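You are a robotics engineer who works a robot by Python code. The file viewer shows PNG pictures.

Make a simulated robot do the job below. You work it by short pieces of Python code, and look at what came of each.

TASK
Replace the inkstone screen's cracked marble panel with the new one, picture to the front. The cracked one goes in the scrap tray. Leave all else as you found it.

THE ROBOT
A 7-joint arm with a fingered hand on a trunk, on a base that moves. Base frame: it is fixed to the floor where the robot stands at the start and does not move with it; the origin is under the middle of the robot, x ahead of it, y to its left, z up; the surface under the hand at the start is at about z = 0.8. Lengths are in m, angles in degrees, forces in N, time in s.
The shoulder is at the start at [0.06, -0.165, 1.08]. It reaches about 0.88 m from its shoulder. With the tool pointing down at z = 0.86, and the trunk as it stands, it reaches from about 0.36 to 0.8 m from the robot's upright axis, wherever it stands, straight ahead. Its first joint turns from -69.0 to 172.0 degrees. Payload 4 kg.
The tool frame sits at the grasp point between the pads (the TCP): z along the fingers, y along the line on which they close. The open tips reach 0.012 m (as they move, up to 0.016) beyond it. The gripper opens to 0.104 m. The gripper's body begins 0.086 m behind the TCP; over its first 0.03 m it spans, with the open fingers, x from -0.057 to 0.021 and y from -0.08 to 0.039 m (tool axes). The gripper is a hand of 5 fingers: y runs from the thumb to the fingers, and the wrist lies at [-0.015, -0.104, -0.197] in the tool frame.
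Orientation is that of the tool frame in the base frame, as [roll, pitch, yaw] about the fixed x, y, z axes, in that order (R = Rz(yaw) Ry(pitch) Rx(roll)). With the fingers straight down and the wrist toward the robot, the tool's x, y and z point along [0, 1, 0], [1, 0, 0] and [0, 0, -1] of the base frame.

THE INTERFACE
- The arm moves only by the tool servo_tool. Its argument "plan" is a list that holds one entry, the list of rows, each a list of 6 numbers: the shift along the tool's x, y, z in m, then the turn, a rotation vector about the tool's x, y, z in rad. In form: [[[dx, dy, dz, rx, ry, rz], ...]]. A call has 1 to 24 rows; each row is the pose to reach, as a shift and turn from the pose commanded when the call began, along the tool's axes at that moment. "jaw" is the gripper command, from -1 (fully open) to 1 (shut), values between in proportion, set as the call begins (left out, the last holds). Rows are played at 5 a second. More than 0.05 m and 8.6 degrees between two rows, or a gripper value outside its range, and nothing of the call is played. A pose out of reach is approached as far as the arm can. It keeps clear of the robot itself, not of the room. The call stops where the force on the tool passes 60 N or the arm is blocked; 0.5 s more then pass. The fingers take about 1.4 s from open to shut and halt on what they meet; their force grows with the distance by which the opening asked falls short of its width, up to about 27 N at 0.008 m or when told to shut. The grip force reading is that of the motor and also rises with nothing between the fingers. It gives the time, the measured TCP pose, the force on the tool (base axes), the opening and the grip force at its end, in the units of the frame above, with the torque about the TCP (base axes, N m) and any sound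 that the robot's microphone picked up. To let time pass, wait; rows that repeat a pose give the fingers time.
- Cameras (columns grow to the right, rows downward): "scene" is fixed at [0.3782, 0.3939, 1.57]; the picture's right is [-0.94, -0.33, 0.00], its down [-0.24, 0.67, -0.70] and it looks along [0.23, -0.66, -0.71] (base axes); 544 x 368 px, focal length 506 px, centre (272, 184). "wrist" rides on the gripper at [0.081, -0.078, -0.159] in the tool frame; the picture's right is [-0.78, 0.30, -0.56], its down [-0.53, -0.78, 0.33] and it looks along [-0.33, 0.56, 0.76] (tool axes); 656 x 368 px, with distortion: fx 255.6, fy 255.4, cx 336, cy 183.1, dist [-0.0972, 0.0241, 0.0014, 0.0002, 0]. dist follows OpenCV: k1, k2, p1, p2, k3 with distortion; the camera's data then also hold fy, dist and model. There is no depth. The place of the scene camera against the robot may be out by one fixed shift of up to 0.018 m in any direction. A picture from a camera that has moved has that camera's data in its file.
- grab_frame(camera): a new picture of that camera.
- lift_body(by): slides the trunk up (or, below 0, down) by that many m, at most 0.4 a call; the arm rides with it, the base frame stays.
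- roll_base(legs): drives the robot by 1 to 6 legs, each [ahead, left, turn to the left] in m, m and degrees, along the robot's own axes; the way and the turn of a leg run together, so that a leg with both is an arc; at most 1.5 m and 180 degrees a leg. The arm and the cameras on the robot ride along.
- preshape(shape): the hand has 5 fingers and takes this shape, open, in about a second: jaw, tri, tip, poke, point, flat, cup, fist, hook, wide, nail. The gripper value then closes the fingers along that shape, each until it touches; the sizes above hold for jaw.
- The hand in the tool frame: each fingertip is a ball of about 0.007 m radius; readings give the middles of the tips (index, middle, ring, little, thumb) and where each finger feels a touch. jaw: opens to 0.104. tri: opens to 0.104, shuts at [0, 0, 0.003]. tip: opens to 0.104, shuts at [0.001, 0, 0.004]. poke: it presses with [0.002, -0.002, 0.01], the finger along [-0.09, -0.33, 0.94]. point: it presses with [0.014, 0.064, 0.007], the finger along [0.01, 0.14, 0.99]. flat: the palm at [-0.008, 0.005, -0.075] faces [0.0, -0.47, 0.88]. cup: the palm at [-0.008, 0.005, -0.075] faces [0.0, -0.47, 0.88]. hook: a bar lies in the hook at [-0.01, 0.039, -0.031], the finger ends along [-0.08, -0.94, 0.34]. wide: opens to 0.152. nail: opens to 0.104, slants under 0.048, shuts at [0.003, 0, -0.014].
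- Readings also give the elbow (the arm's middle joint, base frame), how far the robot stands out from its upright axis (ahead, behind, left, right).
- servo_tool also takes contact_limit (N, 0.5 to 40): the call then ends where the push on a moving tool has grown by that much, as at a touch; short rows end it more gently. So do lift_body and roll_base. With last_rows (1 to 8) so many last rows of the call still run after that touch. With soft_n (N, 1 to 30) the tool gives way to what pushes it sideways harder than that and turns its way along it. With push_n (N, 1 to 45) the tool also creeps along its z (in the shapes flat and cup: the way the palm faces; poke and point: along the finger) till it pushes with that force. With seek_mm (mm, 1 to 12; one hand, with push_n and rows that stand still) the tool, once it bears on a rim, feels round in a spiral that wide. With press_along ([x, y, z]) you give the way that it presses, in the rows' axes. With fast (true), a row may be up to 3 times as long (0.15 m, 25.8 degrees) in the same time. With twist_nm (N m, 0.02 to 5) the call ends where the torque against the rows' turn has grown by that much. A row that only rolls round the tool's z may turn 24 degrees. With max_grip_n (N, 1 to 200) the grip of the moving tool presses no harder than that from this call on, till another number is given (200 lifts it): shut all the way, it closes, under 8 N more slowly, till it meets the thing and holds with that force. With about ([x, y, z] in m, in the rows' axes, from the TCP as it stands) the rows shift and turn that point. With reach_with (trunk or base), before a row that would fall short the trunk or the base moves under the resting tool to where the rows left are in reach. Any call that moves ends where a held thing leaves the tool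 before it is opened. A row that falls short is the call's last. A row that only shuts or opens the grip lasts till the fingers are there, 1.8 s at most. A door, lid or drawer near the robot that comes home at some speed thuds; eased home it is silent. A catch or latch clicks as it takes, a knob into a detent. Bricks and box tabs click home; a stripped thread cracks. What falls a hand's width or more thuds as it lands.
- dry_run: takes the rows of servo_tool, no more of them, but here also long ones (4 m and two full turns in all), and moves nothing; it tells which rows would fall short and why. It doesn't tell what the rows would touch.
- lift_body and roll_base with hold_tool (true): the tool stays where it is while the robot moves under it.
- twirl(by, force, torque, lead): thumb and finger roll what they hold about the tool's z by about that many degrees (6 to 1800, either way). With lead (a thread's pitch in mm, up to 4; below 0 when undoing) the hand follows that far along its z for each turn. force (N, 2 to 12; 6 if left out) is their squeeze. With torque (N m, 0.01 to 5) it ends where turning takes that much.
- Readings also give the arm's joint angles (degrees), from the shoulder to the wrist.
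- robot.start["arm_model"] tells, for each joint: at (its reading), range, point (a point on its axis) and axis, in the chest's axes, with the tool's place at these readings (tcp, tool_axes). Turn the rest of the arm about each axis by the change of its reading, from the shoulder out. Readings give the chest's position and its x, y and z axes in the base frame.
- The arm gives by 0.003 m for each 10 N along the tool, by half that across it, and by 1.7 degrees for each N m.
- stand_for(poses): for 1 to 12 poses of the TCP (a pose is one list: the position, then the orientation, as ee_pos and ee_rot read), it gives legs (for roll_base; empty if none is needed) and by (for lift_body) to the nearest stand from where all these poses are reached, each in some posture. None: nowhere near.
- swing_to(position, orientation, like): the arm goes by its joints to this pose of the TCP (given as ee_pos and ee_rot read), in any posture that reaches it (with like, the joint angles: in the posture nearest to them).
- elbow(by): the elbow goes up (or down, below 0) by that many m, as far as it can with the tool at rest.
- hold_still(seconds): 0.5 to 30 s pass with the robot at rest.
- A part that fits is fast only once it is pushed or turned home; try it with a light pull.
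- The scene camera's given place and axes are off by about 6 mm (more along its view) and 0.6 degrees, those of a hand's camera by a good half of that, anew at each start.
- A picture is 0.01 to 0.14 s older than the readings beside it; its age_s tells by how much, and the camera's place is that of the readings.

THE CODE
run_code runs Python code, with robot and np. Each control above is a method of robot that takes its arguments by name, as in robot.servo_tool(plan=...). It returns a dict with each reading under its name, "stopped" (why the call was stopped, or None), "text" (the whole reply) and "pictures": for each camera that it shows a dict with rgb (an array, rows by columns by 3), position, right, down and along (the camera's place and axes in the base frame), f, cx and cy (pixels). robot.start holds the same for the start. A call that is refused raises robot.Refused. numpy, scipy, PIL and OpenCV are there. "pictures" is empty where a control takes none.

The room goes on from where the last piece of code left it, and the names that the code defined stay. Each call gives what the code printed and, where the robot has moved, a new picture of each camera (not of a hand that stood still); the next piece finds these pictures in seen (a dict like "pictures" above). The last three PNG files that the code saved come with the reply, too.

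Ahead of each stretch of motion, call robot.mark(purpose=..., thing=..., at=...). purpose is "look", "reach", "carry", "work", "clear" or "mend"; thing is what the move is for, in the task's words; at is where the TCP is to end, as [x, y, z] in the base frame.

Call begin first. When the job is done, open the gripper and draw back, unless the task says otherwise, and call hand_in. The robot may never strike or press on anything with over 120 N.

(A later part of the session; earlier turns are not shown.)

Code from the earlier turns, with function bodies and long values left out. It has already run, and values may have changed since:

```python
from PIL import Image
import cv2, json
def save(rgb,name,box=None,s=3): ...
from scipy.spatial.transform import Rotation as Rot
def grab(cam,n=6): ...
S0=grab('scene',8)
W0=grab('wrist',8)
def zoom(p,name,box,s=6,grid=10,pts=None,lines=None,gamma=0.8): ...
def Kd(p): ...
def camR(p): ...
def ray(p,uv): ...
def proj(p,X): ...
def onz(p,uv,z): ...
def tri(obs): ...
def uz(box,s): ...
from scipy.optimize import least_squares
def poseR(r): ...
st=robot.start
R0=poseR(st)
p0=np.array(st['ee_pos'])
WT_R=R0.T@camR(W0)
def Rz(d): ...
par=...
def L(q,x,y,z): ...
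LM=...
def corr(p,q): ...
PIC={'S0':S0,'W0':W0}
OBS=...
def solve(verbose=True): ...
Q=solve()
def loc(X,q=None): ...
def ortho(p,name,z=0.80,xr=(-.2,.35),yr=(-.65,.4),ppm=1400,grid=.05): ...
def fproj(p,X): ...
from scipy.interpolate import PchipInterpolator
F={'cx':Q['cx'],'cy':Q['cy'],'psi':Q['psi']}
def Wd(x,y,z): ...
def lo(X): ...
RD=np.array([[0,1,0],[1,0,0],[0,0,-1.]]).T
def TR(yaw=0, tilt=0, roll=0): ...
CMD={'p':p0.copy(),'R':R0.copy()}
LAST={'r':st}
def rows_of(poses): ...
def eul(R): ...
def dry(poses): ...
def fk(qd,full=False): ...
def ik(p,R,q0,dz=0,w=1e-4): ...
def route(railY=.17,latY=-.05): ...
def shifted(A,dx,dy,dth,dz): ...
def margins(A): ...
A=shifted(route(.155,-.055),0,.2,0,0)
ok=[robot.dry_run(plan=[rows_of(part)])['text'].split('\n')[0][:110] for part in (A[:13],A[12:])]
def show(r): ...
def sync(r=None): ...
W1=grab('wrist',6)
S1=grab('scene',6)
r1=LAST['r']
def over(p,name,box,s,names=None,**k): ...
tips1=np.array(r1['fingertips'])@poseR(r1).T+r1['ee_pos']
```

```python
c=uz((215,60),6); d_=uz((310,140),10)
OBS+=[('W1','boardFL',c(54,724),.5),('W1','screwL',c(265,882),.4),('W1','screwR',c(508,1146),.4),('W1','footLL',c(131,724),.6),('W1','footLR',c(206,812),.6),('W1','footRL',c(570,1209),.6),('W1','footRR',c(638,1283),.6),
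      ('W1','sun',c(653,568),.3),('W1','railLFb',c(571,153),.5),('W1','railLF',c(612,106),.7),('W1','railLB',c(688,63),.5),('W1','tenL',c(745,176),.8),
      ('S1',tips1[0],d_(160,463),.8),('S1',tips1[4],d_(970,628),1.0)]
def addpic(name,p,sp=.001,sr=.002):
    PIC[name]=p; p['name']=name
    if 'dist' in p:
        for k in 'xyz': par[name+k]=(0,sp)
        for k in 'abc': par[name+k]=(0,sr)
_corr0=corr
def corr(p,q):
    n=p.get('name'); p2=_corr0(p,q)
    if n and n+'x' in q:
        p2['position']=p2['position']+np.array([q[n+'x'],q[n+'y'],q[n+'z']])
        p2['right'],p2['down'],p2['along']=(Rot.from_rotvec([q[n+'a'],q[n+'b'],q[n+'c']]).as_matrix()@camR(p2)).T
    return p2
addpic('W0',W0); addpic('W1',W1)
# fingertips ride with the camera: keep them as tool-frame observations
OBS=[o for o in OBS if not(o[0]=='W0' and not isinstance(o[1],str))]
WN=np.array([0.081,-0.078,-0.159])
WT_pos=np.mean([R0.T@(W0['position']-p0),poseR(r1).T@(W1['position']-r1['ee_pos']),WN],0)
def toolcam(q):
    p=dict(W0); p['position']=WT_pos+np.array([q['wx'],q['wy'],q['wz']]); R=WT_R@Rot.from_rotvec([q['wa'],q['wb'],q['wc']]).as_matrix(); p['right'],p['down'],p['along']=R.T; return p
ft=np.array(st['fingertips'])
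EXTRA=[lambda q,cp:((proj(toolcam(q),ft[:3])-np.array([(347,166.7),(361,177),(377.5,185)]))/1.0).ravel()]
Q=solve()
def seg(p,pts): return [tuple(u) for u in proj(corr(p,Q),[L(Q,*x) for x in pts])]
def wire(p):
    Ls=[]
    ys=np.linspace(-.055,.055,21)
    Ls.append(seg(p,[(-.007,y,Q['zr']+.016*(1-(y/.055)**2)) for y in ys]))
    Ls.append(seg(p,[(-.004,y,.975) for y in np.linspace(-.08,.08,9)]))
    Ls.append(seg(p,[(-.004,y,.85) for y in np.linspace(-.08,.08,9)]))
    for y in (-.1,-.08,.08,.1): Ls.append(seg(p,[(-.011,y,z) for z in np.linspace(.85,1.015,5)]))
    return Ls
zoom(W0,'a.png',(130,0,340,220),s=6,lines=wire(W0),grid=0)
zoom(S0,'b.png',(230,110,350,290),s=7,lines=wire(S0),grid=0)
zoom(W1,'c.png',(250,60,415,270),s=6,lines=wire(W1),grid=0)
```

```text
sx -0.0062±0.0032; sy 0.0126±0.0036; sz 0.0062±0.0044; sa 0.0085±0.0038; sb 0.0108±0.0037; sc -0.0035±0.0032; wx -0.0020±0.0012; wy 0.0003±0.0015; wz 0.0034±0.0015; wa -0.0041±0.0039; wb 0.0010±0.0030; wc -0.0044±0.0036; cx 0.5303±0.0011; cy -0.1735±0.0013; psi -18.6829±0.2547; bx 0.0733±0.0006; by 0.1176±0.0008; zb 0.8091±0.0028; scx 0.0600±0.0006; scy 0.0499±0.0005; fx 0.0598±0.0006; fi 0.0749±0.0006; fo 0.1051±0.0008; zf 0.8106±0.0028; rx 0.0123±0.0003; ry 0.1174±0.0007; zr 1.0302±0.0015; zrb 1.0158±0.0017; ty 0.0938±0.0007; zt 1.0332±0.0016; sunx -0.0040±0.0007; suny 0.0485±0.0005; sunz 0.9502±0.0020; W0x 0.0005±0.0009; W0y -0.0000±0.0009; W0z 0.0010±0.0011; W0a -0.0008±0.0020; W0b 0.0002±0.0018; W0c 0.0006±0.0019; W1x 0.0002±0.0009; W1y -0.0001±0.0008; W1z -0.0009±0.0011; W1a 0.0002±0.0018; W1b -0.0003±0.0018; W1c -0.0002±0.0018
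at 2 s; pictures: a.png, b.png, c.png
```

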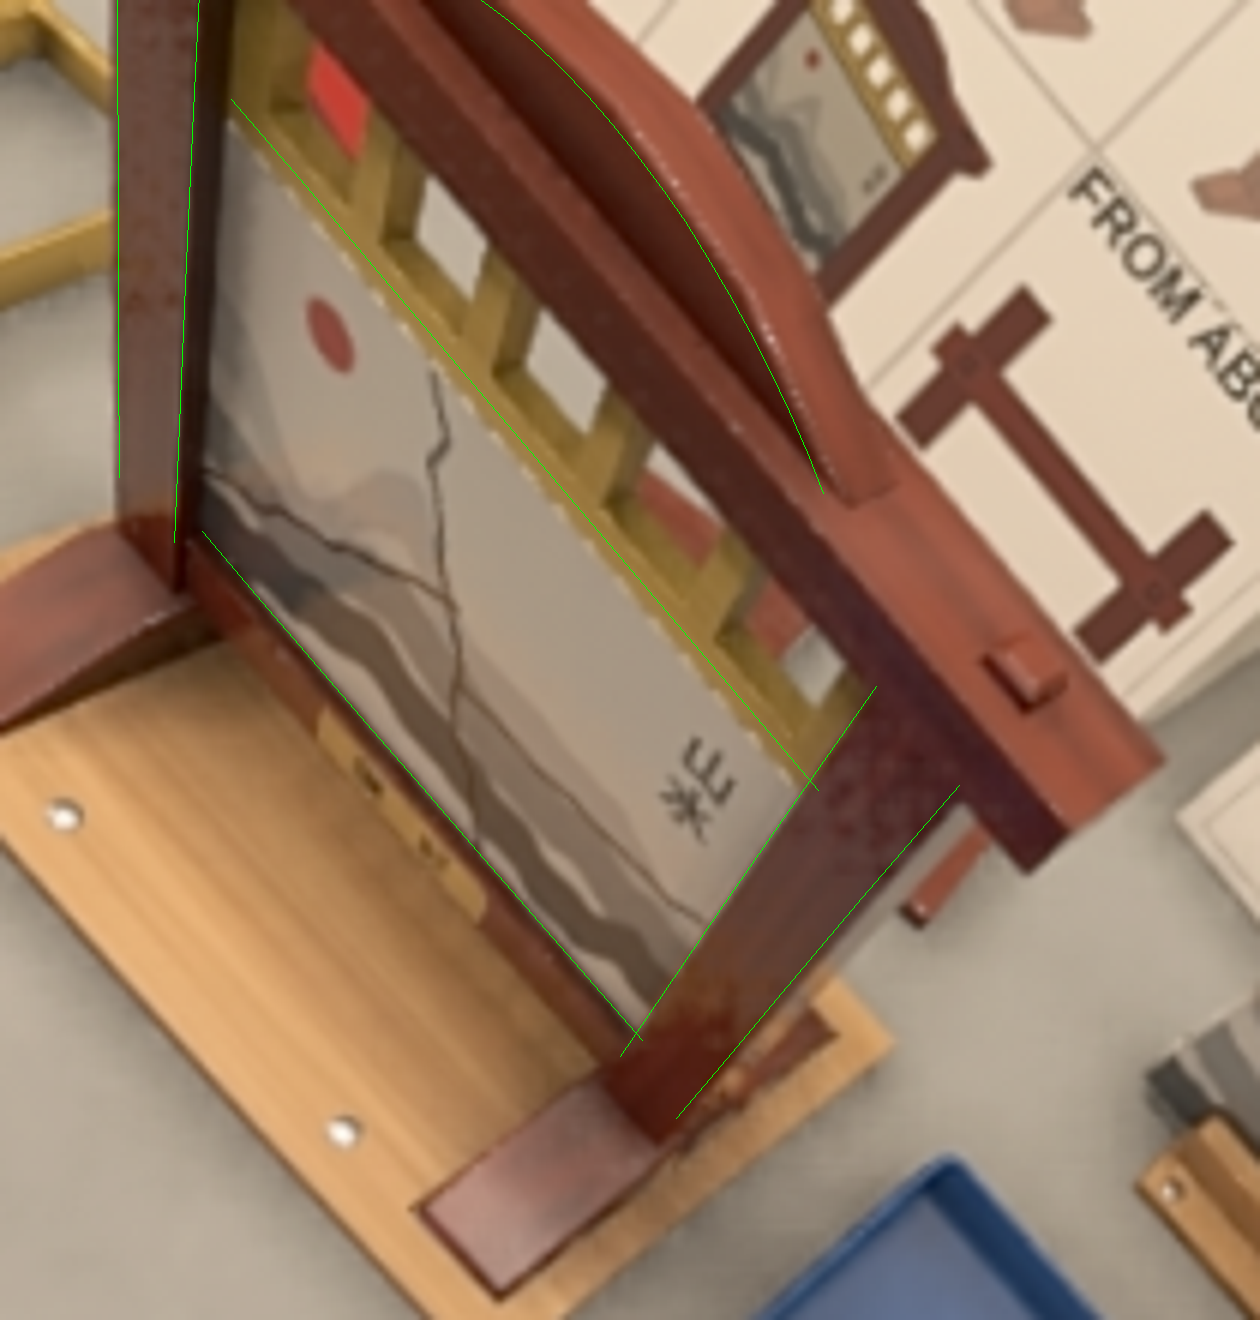

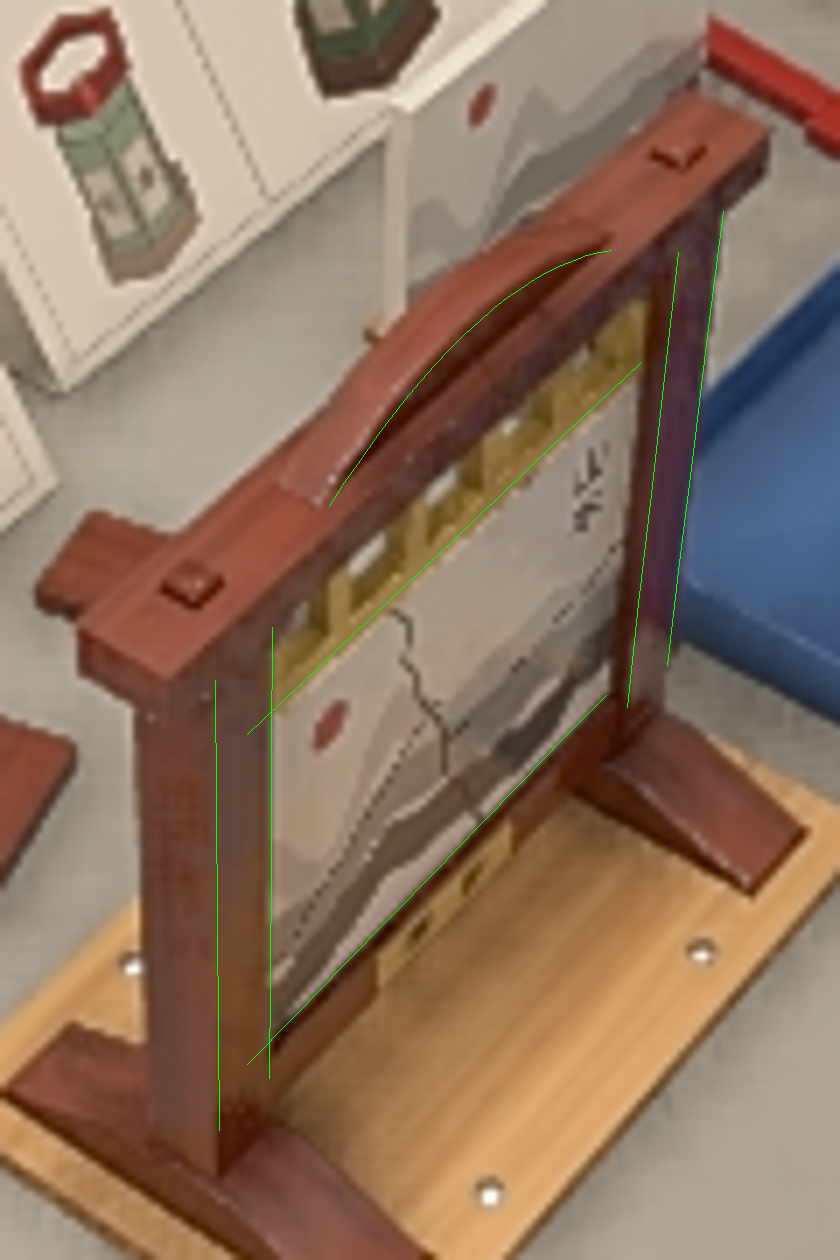

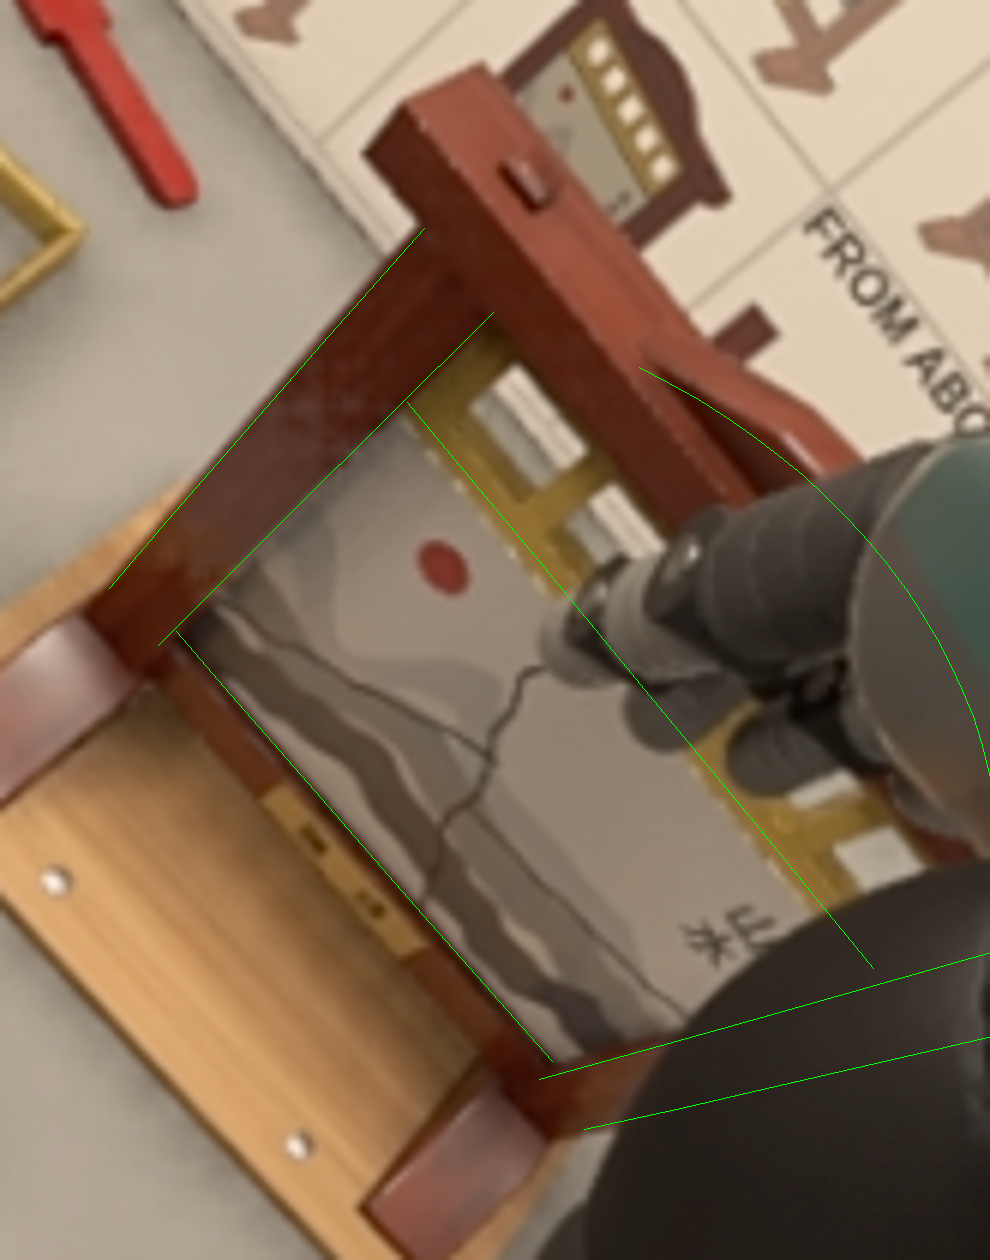

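```python
F.update(cx=Q['cx'],cy=Q['cy'],psi=Q['psi'])
def path(wps,n=None,speed=.12,rspeed=25,ease=True):
    P=[CMD['p']]+[np.array(w[0],float) for w in wps]; Rs=[CMD['R']]+[w[1] for w in wps]
    rv=np.array([Rot.from_matrix(CMD['R'].T@R).as_rotvec() for R in Rs]); P=np.array(P)
    dt=np.maximum(np.linalg.norm(np.diff(P,axis=0),axis=1)/speed,np.degrees(np.linalg.norm(np.diff(rv,axis=0),axis=1))/rspeed)+1e-4
    t=np.r_[0,np.cumsum(dt)]
    if n is None: n=int(np.clip(np.ceil(t[-1]*5*(1.25 if ease else 1)),2,24))
    u=np.arange(1,n+1)/n
    if ease: u=.45*u+.55*(u*u*(3-2*u))
    f=PchipInterpolator(t,np.c_[P,rv]); X=f(u*t[-1])
    return [(x[:3],CMD['R']@Rot.from_rotvec(x[3:]).as_matrix()) for x in X]
LOG=[]
def run(poses,w=None,quiet=False,**k):
    if w is not None: k['jaw']=float(np.clip(1-w/.052,-1,1))
    r=robot.servo_tool(plan=[rows_of(poses)],**k)
    LAST['r']=r
    if r['stopped'] or any(x in k for x in('push_n','soft_n','seek_mm')): sync(r)
    else: CMD['p'],CMD['R']=np.array(poses[-1][0]),poses[-1][1]
    LOG.append((CMD['p'].copy(),CMD['R'].copy(),r))
    if not quiet: show(r); print('     cmd',lo(CMD['p']))
    return r
def hold(n=1): return [(CMD['p'].copy(),CMD['R'].copy())]*n
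# best guess of the commanded pose: mean of the readings before and after the base move
CMD['p']=np.array([.4072,-.1252,1.0514]); CMD['R']=Rot.from_euler('xyz',[-179.9,-.1,89.95],degrees=True).as_matrix()
ps=path([(Wd(-.10,.006,1.078),TR(yaw=11)),(Wd(-.04,.004,1.086),TR(yaw=2)),(Wd(0,.003,1.068),TR())])
print(np.array([lo(p) for p,R in ps]))
robot.mark(purpose='reach',thing="the screen's top rail",at=list(map(float,Wd(0,.003,1.028))))
r=run(ps,w=.06)
```

```text
[[-0.1239  0.0063  1.0611]
 [-0.1106  0.0062  1.073 ]
 [-0.0924  0.0058  1.0798]
 [-0.0695  0.005   1.0839]
 [-0.046   0.0042  1.0859]
 [-0.0261  0.0036  1.0833]
 [-0.0104  0.0032  1.0752]
 [ 0.      0.003   1.068 ]]
t 4.7 stopped: None | loc [-0.0013  0.0026  1.0691] rot [-0.2   0.   -0.02] | F [0.1 0.1 0.4] T [ 0.016 -0.016 -0.01 ] | w 0.0599 g 0.0
     fingertips: [[0.0062, 0.0367, 0.0035], [-0.0114, 0.0373, 0.0041], [-0.0273, 0.0378, 0.0004], [-0.0424, 0.0401, -0.0124], [0.0005, -0.0381, 0.0031]]
     joint angles: [-10.8, 126.3, 16.6, 101.4, 99.5, -58.0, 46.0]
     joints allow a turn about the tool's z of: [110.0, -130.0]
     chest position: [0.0016, 0.1985, 1.0795]
     cmd [0.    0.003 1.068]
at 5 s; pictures: scene, wrist
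```

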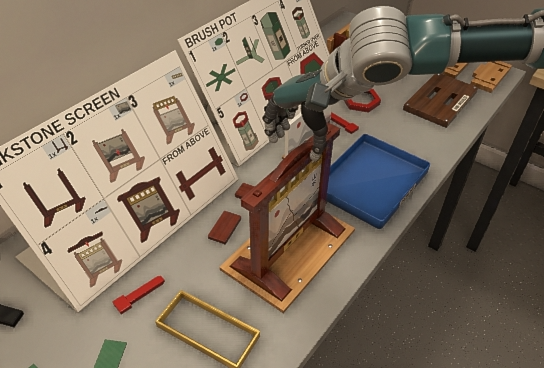

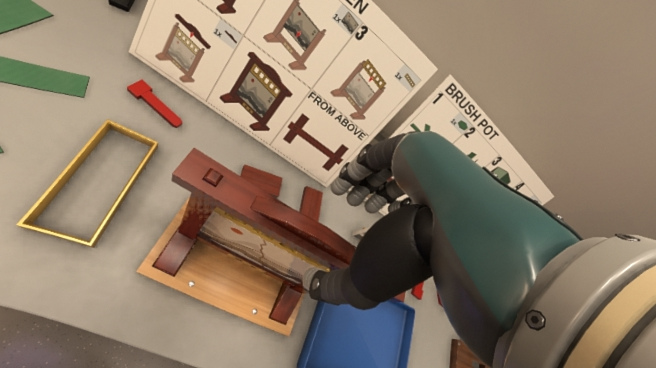

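```python
W2=grab('wrist',6); S2=grab('scene',6); addpic('W2',W2); r2=LAST['r']
print(poseR(r2).T@(W2['position']-r2['ee_pos']), CMD['R'].T@(W2['position']-CMD['p']))
over(W2,'a.png',(130,135,370,345),6,lines=wire(W2)[:1])
zoom(W2,'b.png',(130,0,440,190),s=5,grid=0)
```

```text
[ 0.0802 -0.0796 -0.1585] [ 0.0804 -0.0809 -0.1593]
at 5 s; pictures: a.png, b.png
```

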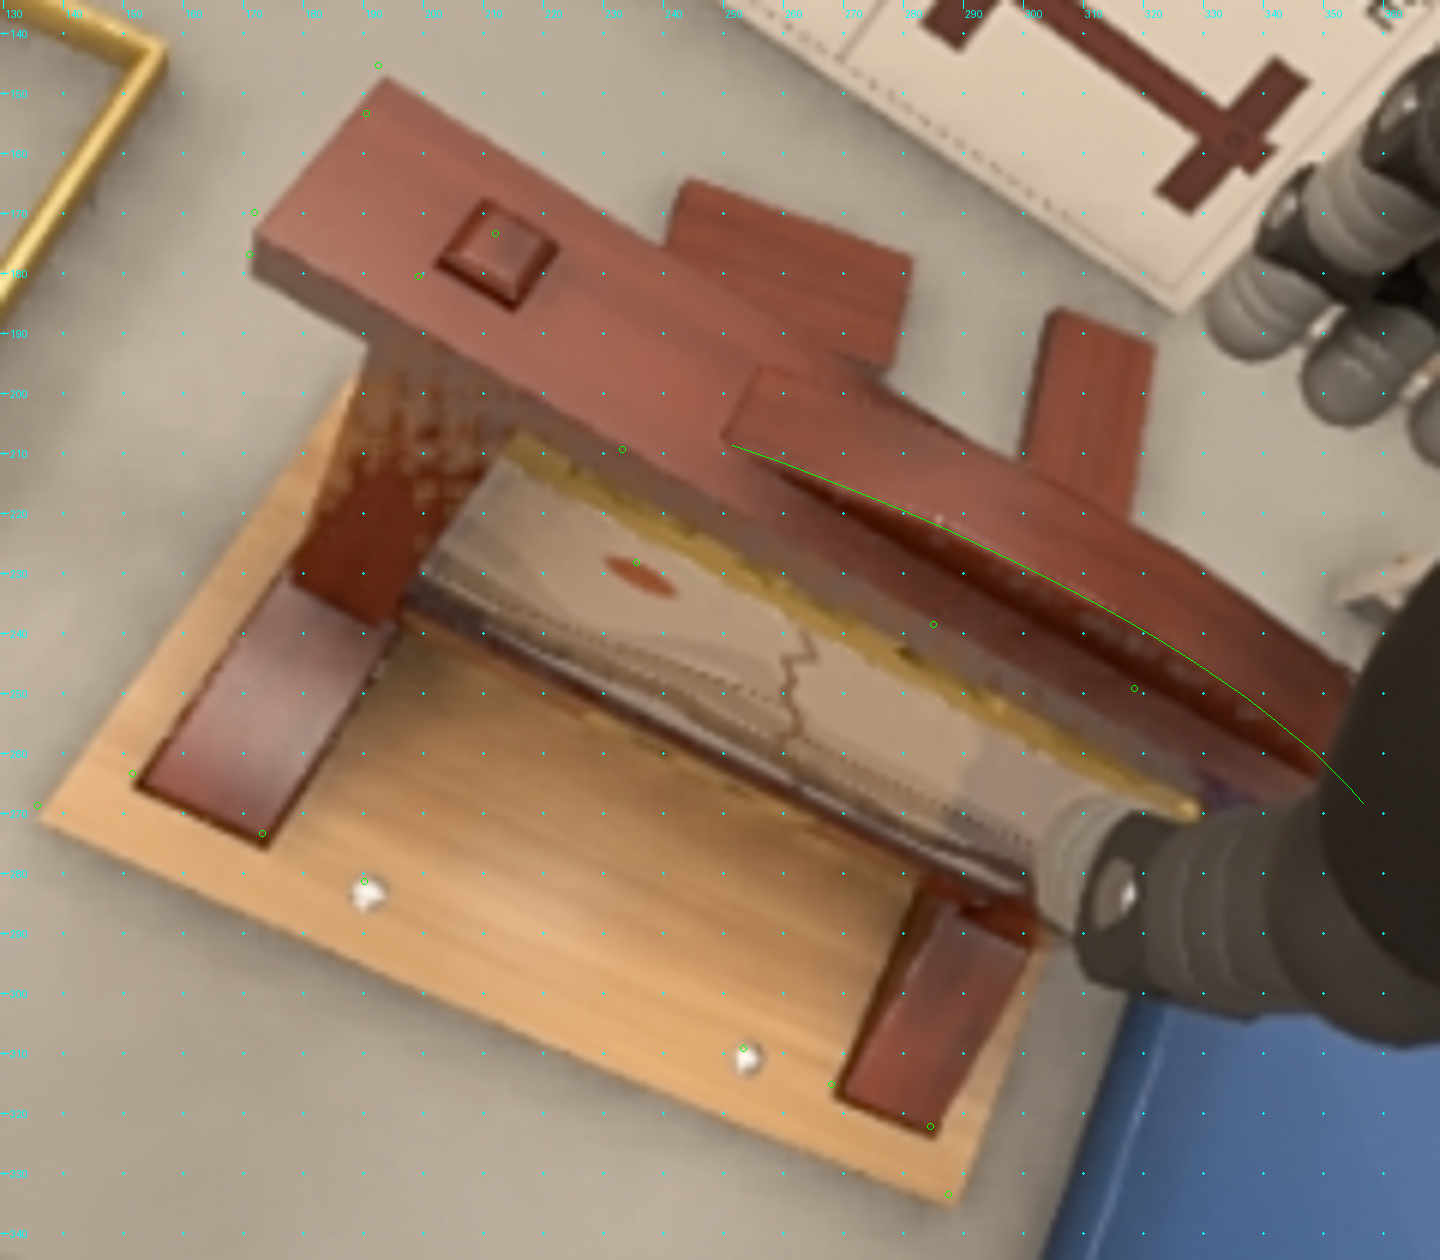

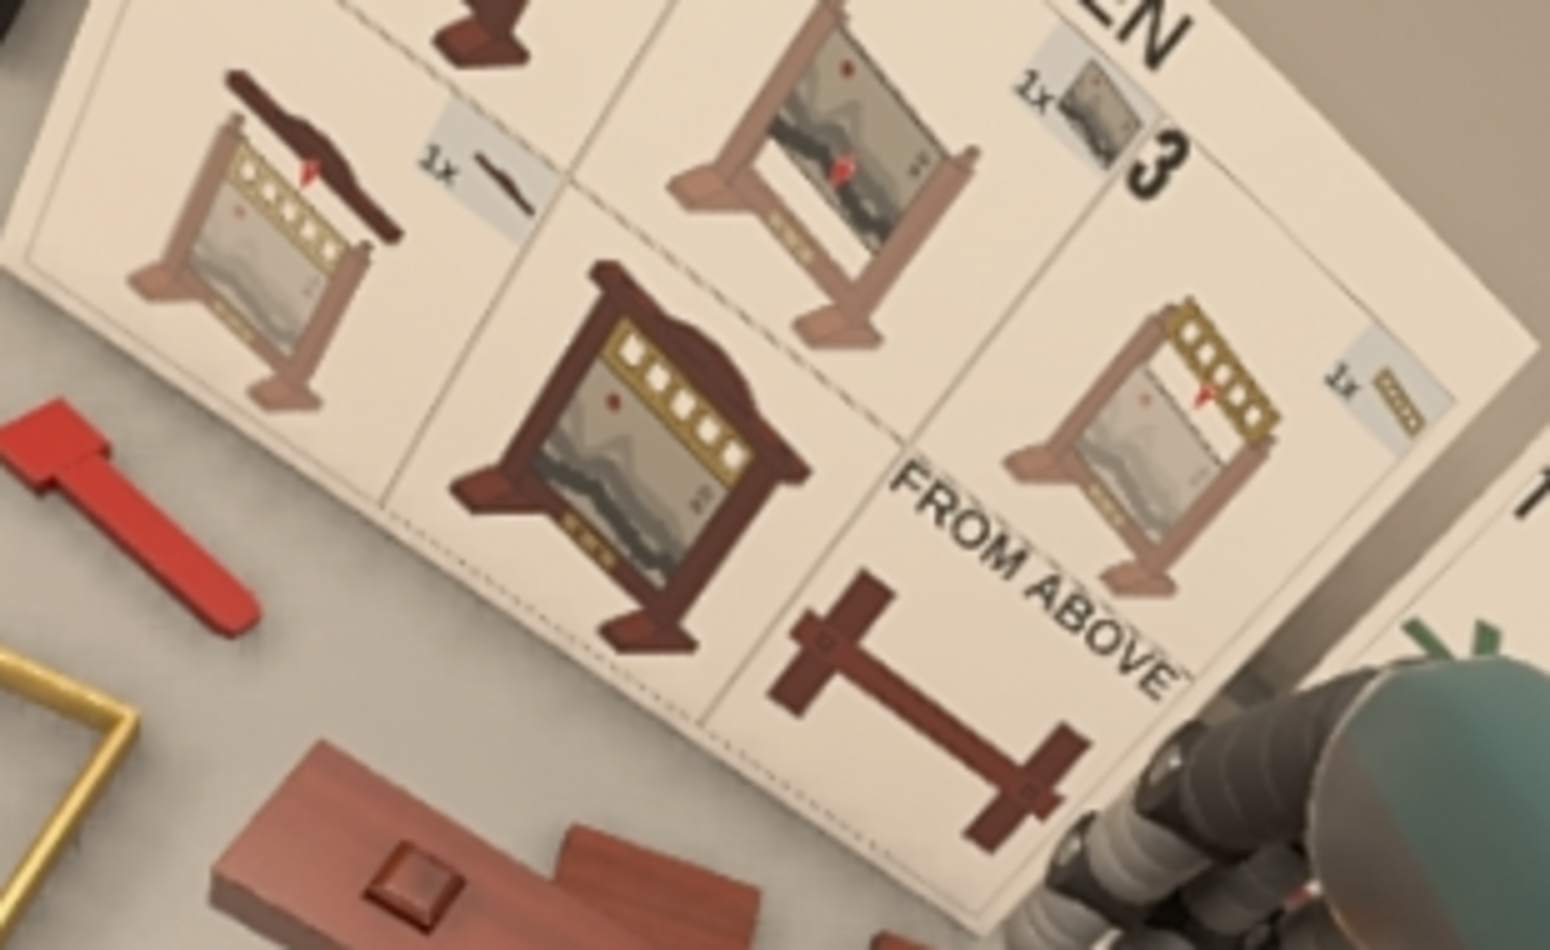

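```python
e=uz((130,135),6)
OBS+=[('W2','boardFL',e(39,818),.5),('W2','boardFR',e(955,1210),.6),('W2','screwL',e(367,893),.4),('W2','screwR',e(746,1058),.4),('W2','footLL',e(135,787),.6),('W2','footLR',e(267,850),.6),('W2','footRL',e(836,1097),.6),('W2','footRR',e(936,1138),.6),
('W2','sun',e(641,577),.4),('W2','railLB',e(385,75),.4),('W2','railLF',e(254,232),.5),('W2','railLFb',e(250,272),.5),('W2','tenL',e(497,247),.6)]
WT_pos=np.array([0.0812,-0.0786,-0.1586])
Q=solve(); print(lo(L(Q,0,0,0)),Q['psi']-F['psi'])
```

```text
sx -0.0056±0.0031; sy 0.0115±0.0034; sz 0.0044±0.0041; sa 0.0094±0.0037; sb 0.0118±0.0036; sc -0.0032±0.0030; wx -0.0015±0.0011; wy 0.0004±0.0013; wz 0.0035±0.0014; wa -0.0029±0.0031; wb 0.0014±0.0024; wc -0.0034±0.0032; cx 0.5297±0.0011; cy -0.1729±0.0012; psi -18.7049±0.2276; bx 0.0730±0.0006; by 0.1172±0.0008; zb 0.8112±0.0026; scx 0.0597±0.0005; scy 0.0497±0.0004; fx 0.0597±0.0006; fi 0.0744±0.0006; fo 0.1046±0.0007; zf 0.8130±0.0026; rx 0.0127±0.0002; ry 0.1170±0.0006; zr 1.0313±0.0015; zrb 1.0171±0.0016; ty 0.0936±0.0006; zt 1.0341±0.0015; sunx -0.0042±0.0005; suny 0.0483±0.0004; sunz 0.9518±0.0019; W0x 0.0002±0.0009; W0y 0.0002±0.0009; W0z 0.0012±0.0010; W0a -0.0008±0.0019; W0b 0.0005±0.0018; W0c 0.0007±0.0019; W1x -0.0000±0.0008; W1y -0.0003±0.0008; W1z -0.0007±0.0009; W1a -0.0006±0.0018; W1b -0.0001±0.0017; W1c -0.0003±0.0018; W2x 0.0008±0.0010; W2y 0.0003±0.0008; W2z -0.0004±0.0009; W2a 0.0010±0.0017; W2b -0.0010±0.0020; W2c 0.0002±0.0018
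[-0.0008  0.0004  0.    ] -0.022019618355923143
at 5 s; pictures: none, as the robot has not moved
```

```python
ps=path([(Wd(0,.003,1.030),TR())],speed=.07)
r=run(ps,w=.045)
r=run(hold(3),w=0,max_grip_n=20)
```

```text
t 6.0 stopped: None | loc [-0.0005  0.0034  1.0312] rot [-0.1   0.   -0.02] | F [-0.2 -0.7  0.7] T [-0.019 -0.006  0.02 ] | w 0.0441 g 0.0
     fingertips: [[0.0068, 0.0299, 0.004], [-0.0103, 0.0289, 0.0046], [-0.0268, 0.0299, -0.0001], [-0.0434, 0.032, -0.0117], [0.0001, -0.0296, 0.0026]]
     joint angles: [-12.5, 124.7, 14.2, 104.8, 94.6, -54.3, 50.2]
     joints allow a turn about the tool's z of: [120.0, -140.0]
     chest position: [0.0017, 0.1985, 1.0795]
     cmd [0.    0.003 1.03 ]
t 7.9 stopped: None | loc [-0.0003  0.0033  1.0311] rot [-0.1  -0.    0.08] | F [1.4 0.2 1. ] T [ 0.035 -0.041  0.1  ] | w 0.0217 g 20.2
     mean force: [1.03, -0.07, 0.01]
     fingertips: [[0.0059, 0.0191, 0.0039], [-0.0107, 0.0198, 0.0046], [-0.0266, 0.0201, -0.0001], [-0.0424, 0.016, -0.012], [0.0, -0.0154, 0.0021]]
     touch: [[0.0056, 0.0147, 0.0042], [-0.0113, 0.0151, 0.0032], [-0.0271, 0.0152, 0.0], -, [0.0, -0.0109, 0.003]]
     joint angles: [-12.4, 124.6, 14.2, 104.8, 94.6, -54.3, 50.0]
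     joints allow a turn about the tool's z of: [120.0, -140.0]
     chest position: [0.0019, 0.1984, 1.0795]
     cmd [0.    0.003 1.03 ]
at 8 s; pictures: scene, wrist
```

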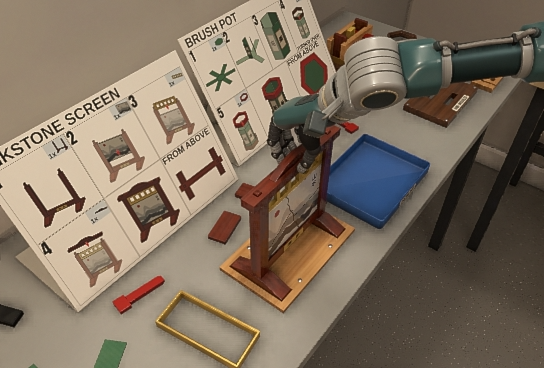

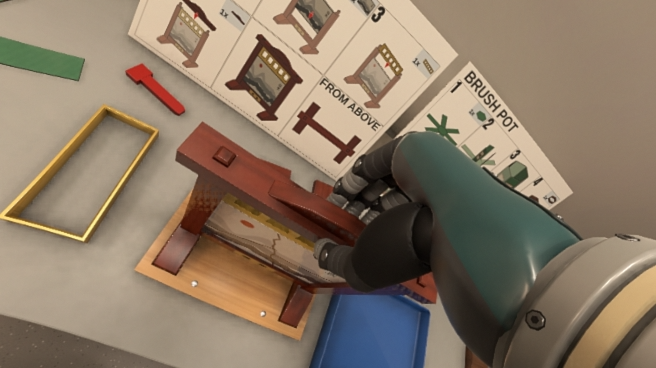

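```python
W3=grab('wrist',6); S3=grab('scene',6); r3=LAST['r']; RAIL_SEAT=(CMD['p'].copy(),CMD['R'].copy())
robot.mark(purpose='work',thing="the screen's top rail",at=list(map(float,Wd(0,.003,1.058))))
ps=[(Wd(0,.003,1.030+dz),TR()) for dz in (.002,.005,.009,.013,.018,.023,.028)]
r=run(ps,contact_limit=18)
```

```text
t 9.8 stopped: None | loc [-0.0011  0.0036  1.0618] rot [-0.1  -0.1  -0.02] | F [-1.1 -1.1 -0.4] T [-0.009 -0.003 -0.03 ] | w 0.0184 g 20.2
     fingertips: [[0.0059, 0.0148, 0.0029], [-0.0104, 0.0163, 0.0027], [-0.0265, 0.0162, -0.0009], [-0.0425, 0.0155, -0.0119], [0.0015, -0.0079, 0.0004]]
     touch: [[0.0065, 0.0103, 0.0033], [-0.0097, 0.011, 0.0037], [-0.0263, 0.011, 0.0024], -, [0.0011, -0.0024, 0.0009]]
     joint angles: [-11.0, 125.9, 16.3, 102.3, 98.4, -57.4, 47.0]
     joints allow a turn about the tool's z of: [110.0, -130.0]
     chest position: [0.0017, 0.1981, 1.0796]
     cmd [0.    0.003 1.058]
at 10 s; pictures: scene, wrist
```

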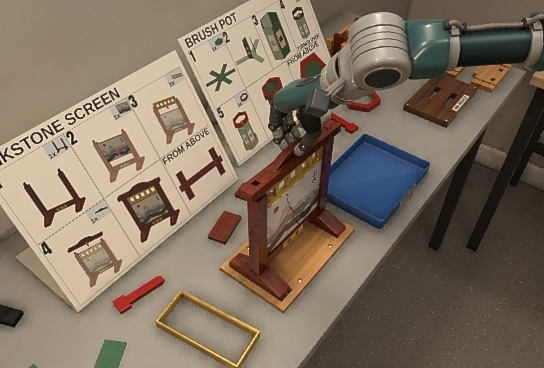

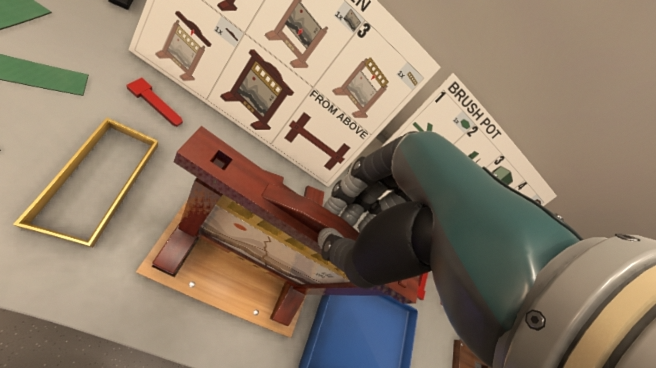

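```python
W4=grab('wrist',6); S4=grab('scene',6); r4=LAST['r']
def pair(pa,pb,box,s,name,**k):
    zoom(pa,'_1.png',box,s=s,**k); zoom(pb,'_2.png',box,s=s,**k)
    A_,B_=Image.open('_1.png'),Image.open('_2.png'); im=Image.new('RGB',(A_.width*2,A_.height)); im.paste(A_,(0,0)); im.paste(B_,(A_.width,0)); im.save(name)
    import os; os.remove('_1.png'); os.remove('_2.png')
pair(S3,S4,(230,100,350,220),7,'a.png')
zoom(W3,'b.png',(160,110,450,320),s=5)
zoom(W4,'c.png',(160,110,450,320),s=5)
```

```text
at 10 s; pictures: a.png, b.png, c.png
```

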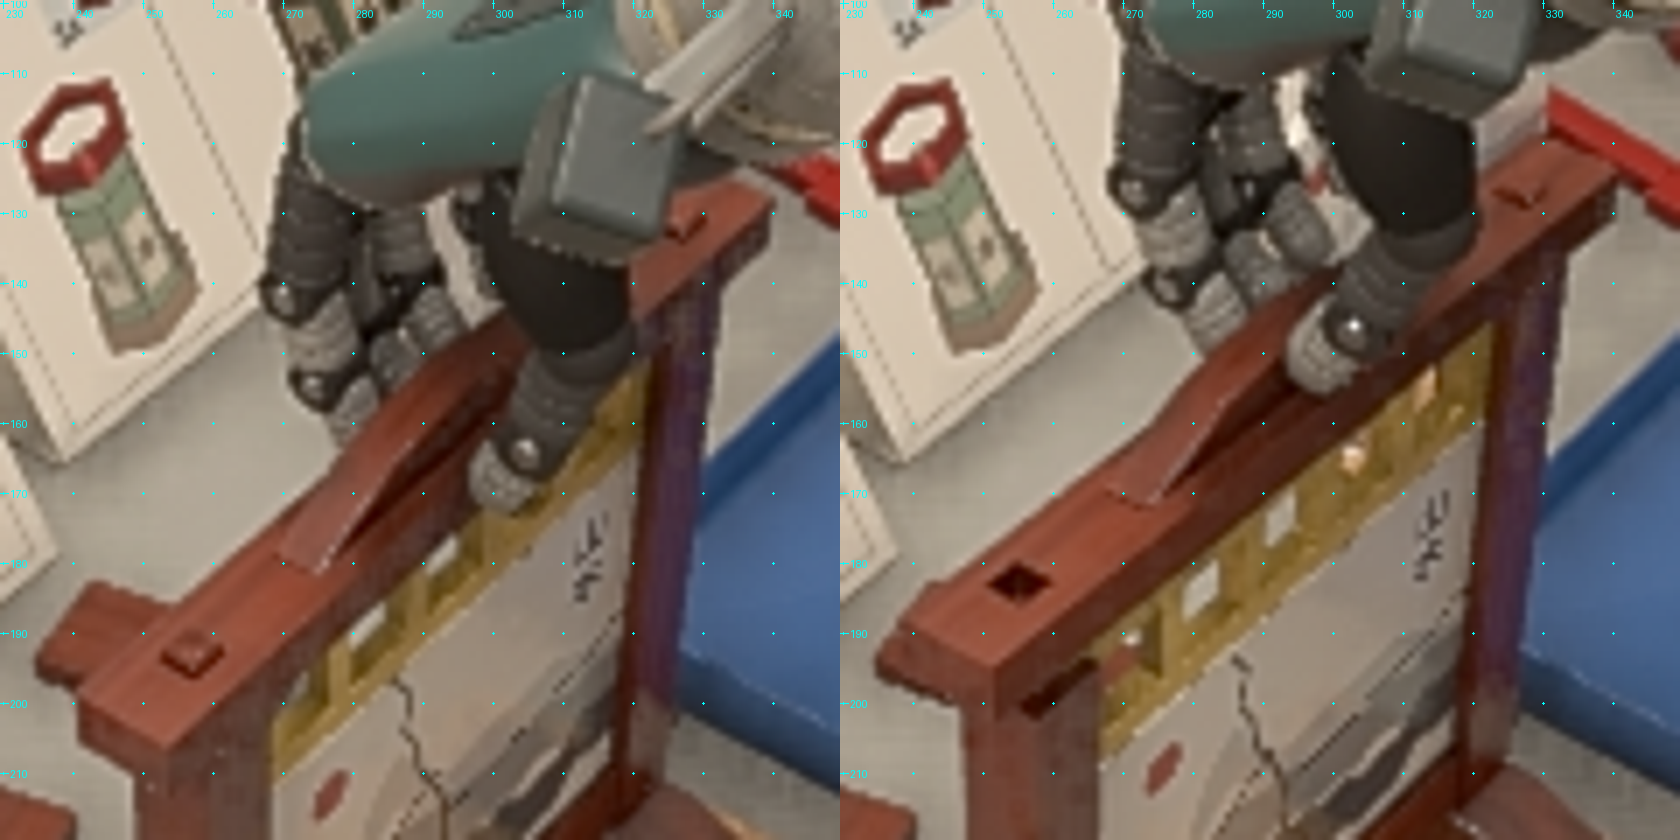

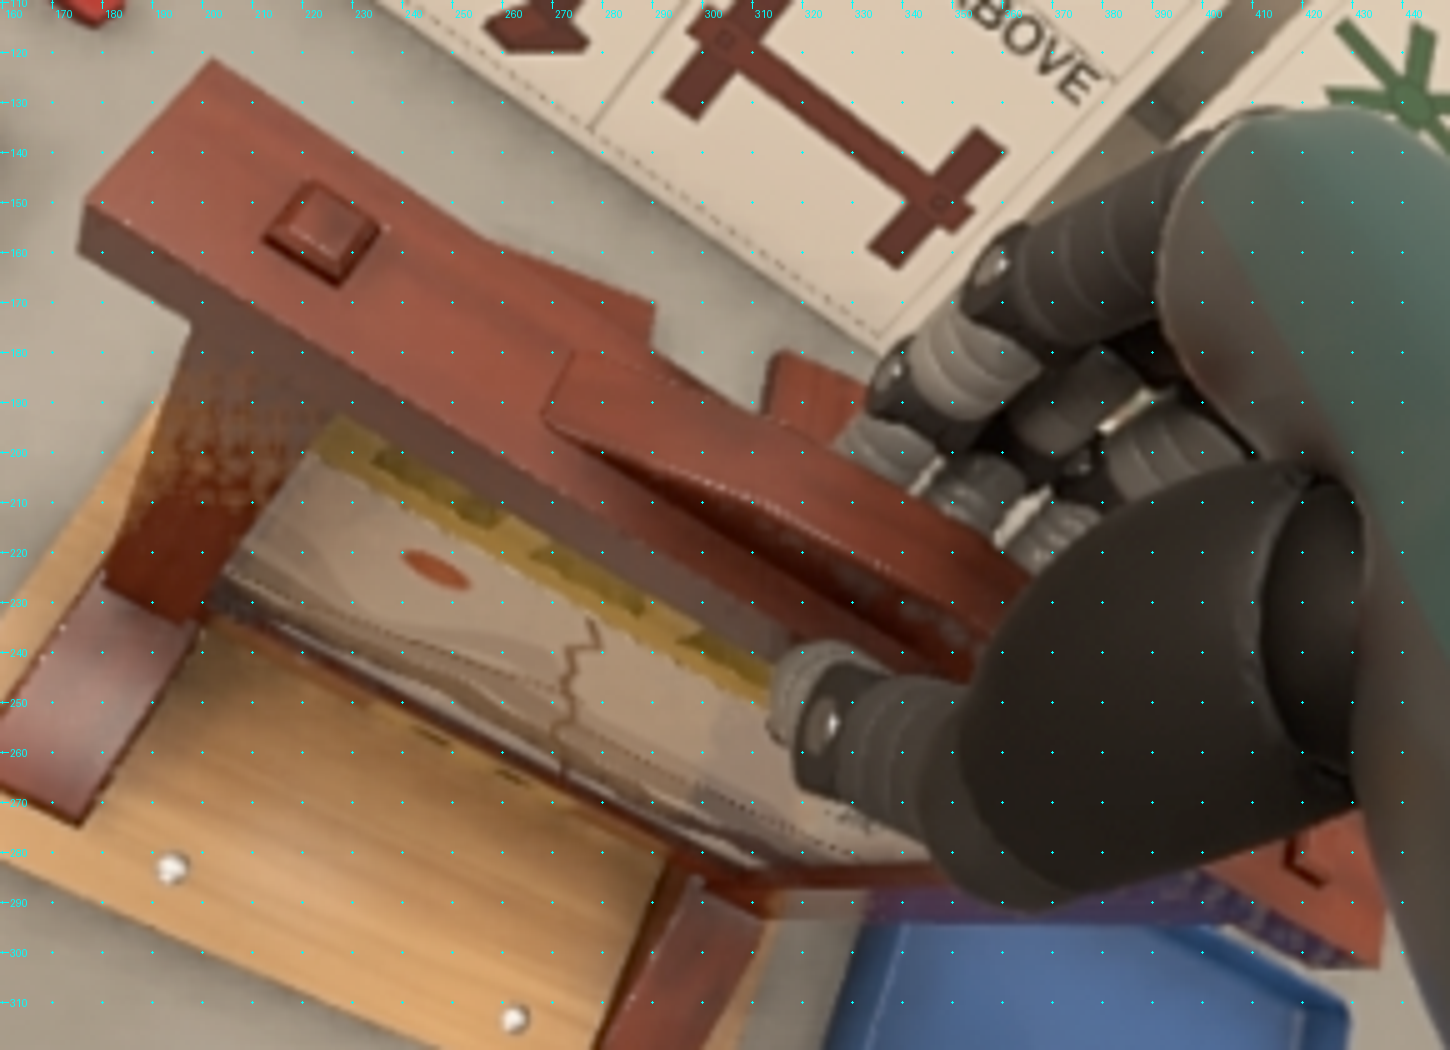

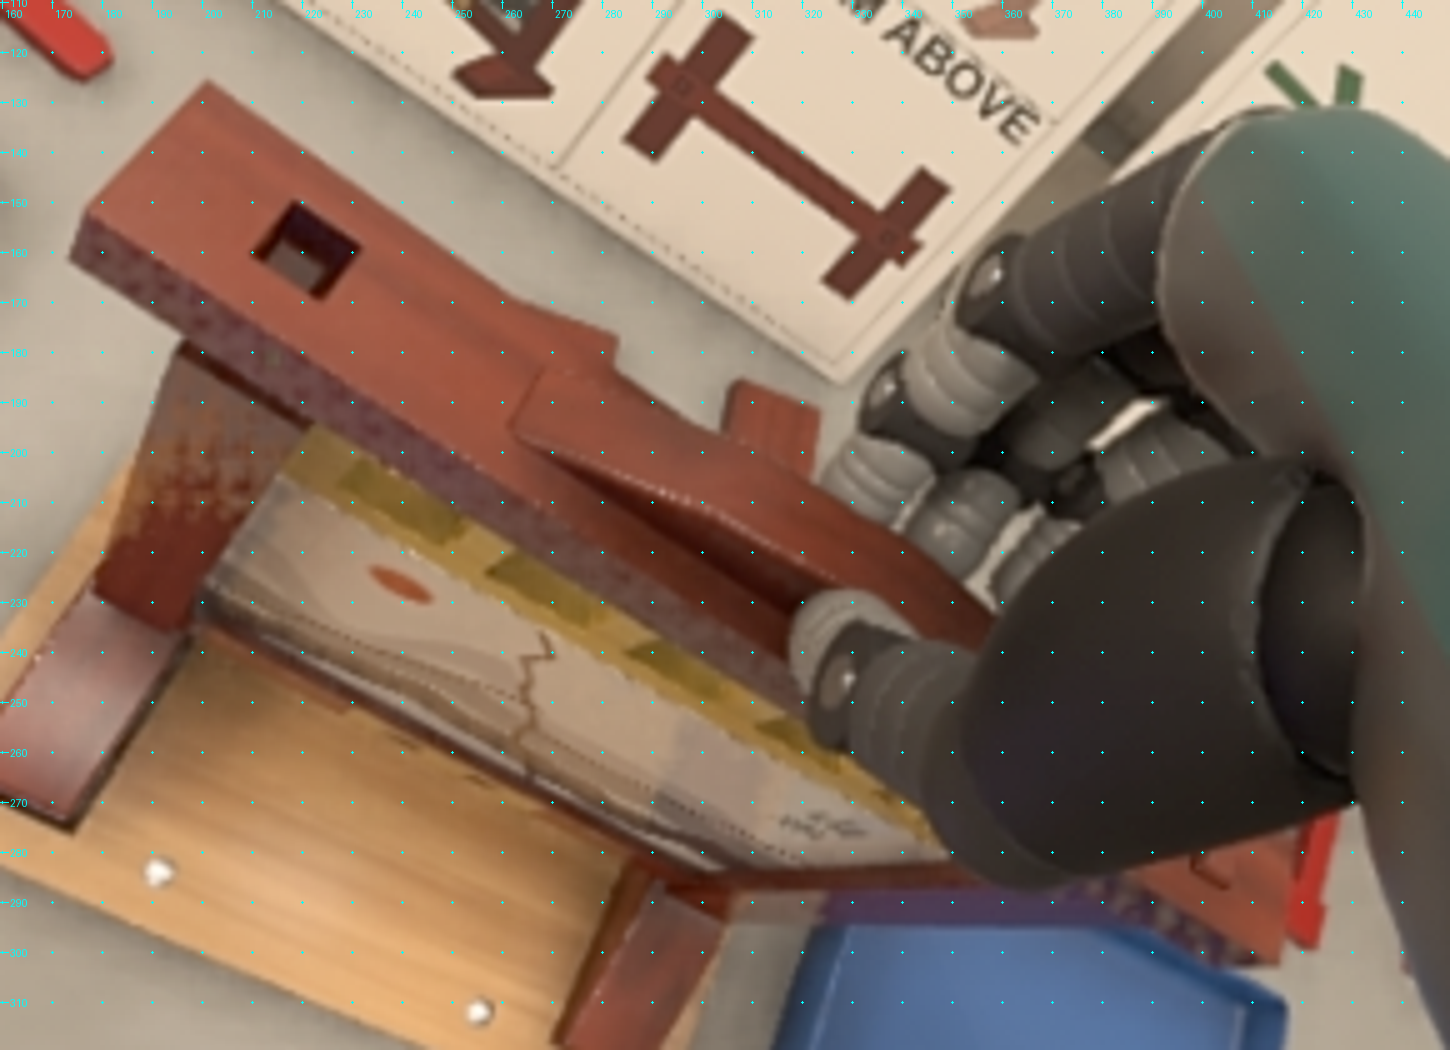

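```python
def campose(p,obs,sp=.0012,sr=.003,verbose=True):
    # refine one wrist picture's pose on the screen's fixed landmarks; returns a corrected picture dict
    c0=corr(p,Q)
    def mk(x):
        c=dict(c0); c['position']=c0['position']+x[:3]; c['right'],c['down'],c['along']=(Rot.from_rotvec(x[3:]).as_matrix()@camR(c0)).T; return c
    X=np.array([LM[n](Q) if isinstance(n,str) else n for n,_ in obs]); U=np.array([u for _,u in obs])
    s=least_squares(lambda x:np.r_[((proj(mk(x),X)-U)/.4).ravel(),x[:3]/sp,x[3:]/sr],np.zeros(6),x_scale=.001)
    if verbose: print('cam shift',s.x.round(4),'res',(s.fun[:-6]*.4).round(1))
    return mk(s.x)
def objfit(obs,x0,prior=(.02,.02,.02,.2,.2,.2),verbose=True):
    # obs: (camera, point in the part's frame, uv, sigma); x: position and rotation vector in the screen's frame
    x0=np.array(x0,float)
    def Xw(x,m): return L(Q,*(x[:3]+Rot.from_rotvec(x[3:]).as_matrix()@np.array(m,float)))
    s=least_squares(lambda x:np.r_[np.concatenate([(proj(c,Xw(x,m))[0]-u)/sg for c,m,u,sg in obs]),(x-x0)/prior],x0,x_scale=.001)
    C=np.sqrt(np.diag(np.linalg.inv(s.jac.T@s.jac)))
    if verbose: print('pos',s.x[:3].round(4),'±',C[:3].round(4),'rot',np.degrees(s.x[3:]).round(2),'±',np.degrees(C[3:]).round(2),'\n res',s.fun[:-6].round(1))
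    return s.x
g=uz((160,110),5); h=uz((230,100),7)
cW4=campose(W4,[('screwL',g(159,873)),('screwR',g(478,1012)),('sun',g(401,585)),('footLR',g(73,833))]); cS=corr(S0,Q)
rx,ry,ty,rh=Q['rx'],Q['ry'],Q['ty'],Q['zr']-Q['zrb']
x=objfit([(cS,(rx,ry,0),h(59,625),.6),(cS,(-rx,ry,0),h(155,668),.6),(cS,(-rx,-ry,0),h(777,167),.6),(cS,(rx,-ry,0),h(717,135),.6),(cS,(0,ty,0),h(179,582),.4),(cS,(0,-ty,0),h(682,192),.7),
 (cW4,(rx,ry,0),g(208,81),.4),(cW4,(-rx,ry,0),g(87,208),.4),(cW4,(-rx,ry,-rh),g(69,259),.5),(cW4,(0,ty,0),g(307.5,251),.4),(cW4,(-rx,-ry,0),g(1281,963),.6)],[0,0,1.05,0,0,0])
for y in (ty,-ty): print(x[:3]+Rot.from_rotvec(x[3:]).as_matrix()@[0,y,-rh], Q['zt'])
print(robot.hold_still.__doc__)
```

```text
cam shift [-0.0031  0.0002 -0.0025 -0.0023 -0.0034  0.0004] res [ 0.1 -0.7  0.9 -0.3 -0.7  1.6 -0.2 -0.7]
pos [-0.001   0.0002  1.0465] ± [0.0003 0.0001 0.0004] rot [ 3.07  4.1  -0.72] ± [0.2  1.13 0.14] 
 res [ 2.8  0.7  2.2  2.2  2.1  1.7 -4.4  1.1  4.   4.5  1.4  1.4  0.2 -1.   0.4 -0.6  0.2 -1.1  1.1 -1.4  2.4 -0. ]
[-0.0006  0.0945  1.0374] 1.0341370877567237
[-0.0033 -0.0925  1.0274] 1.0341370877567237
None
at 10 s; pictures: none, as the robot has not moved
```

```python
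r=robot.hold_still(seconds=1.0); show(r)
W4b=grab('wrist',6)
def flow(pa,pb,pts,win=15):
    ga=cv2.cvtColor(pa['rgb'],cv2.COLOR_RGB2GRAY); gb=cv2.cvtColor(pb['rgb'],cv2.COLOR_RGB2GRAY)
    P=np.array(pts,np.float32).reshape(-1,1,2)
    n,s_,_=cv2.calcOpticalFlowPyrLK(ga,gb,P,None,winSize=(win,win),maxLevel=2,criteria=(3,50,.001))
    return (n-P).reshape(-1,2)
print(flow(W4,W4b,[g(307,251),g(208,81),g(1210,875),g(159,873),g(478,1012)]))
```

```text
t 10.8 stopped: None | loc [-0.0009  0.0036  1.0626] rot [-0.2  -0.    0.08] | F [ 0.1  0.4 -1.1] T [-0.05  -0.038  0.07 ] | w 0.0162 g 19.9
     mean force: [-0.51, -0.29, -0.82]
     fingertips: [[0.0048, 0.0148, 0.0035], [-0.0104, 0.0163, 0.0027], [-0.0262, 0.0156, 0.0], [-0.0415, 0.0136, -0.0119], [0.0015, -0.0079, 0.0004]]
     touch: [[0.0053, 0.0108, 0.0037], [-0.0111, 0.0112, 0.0029], [-0.0261, 0.0095, 0.0021], -, [0.0013, -0.0034, 0.0016]]
     joint angles: [-11.1, 125.8, 16.3, 102.2, 98.4, -57.4, 46.8]
     chest position: [0.0017, 0.1985, 1.0795]
[[ 0.0161  0.6437]
 [-0.2395  1.5307]
 [ 0.7121 -0.2698]
 [ 0.3135 -0.3577]
 [ 0.3608 -0.2725]]
at 11 s; pictures: scene, wrist
```

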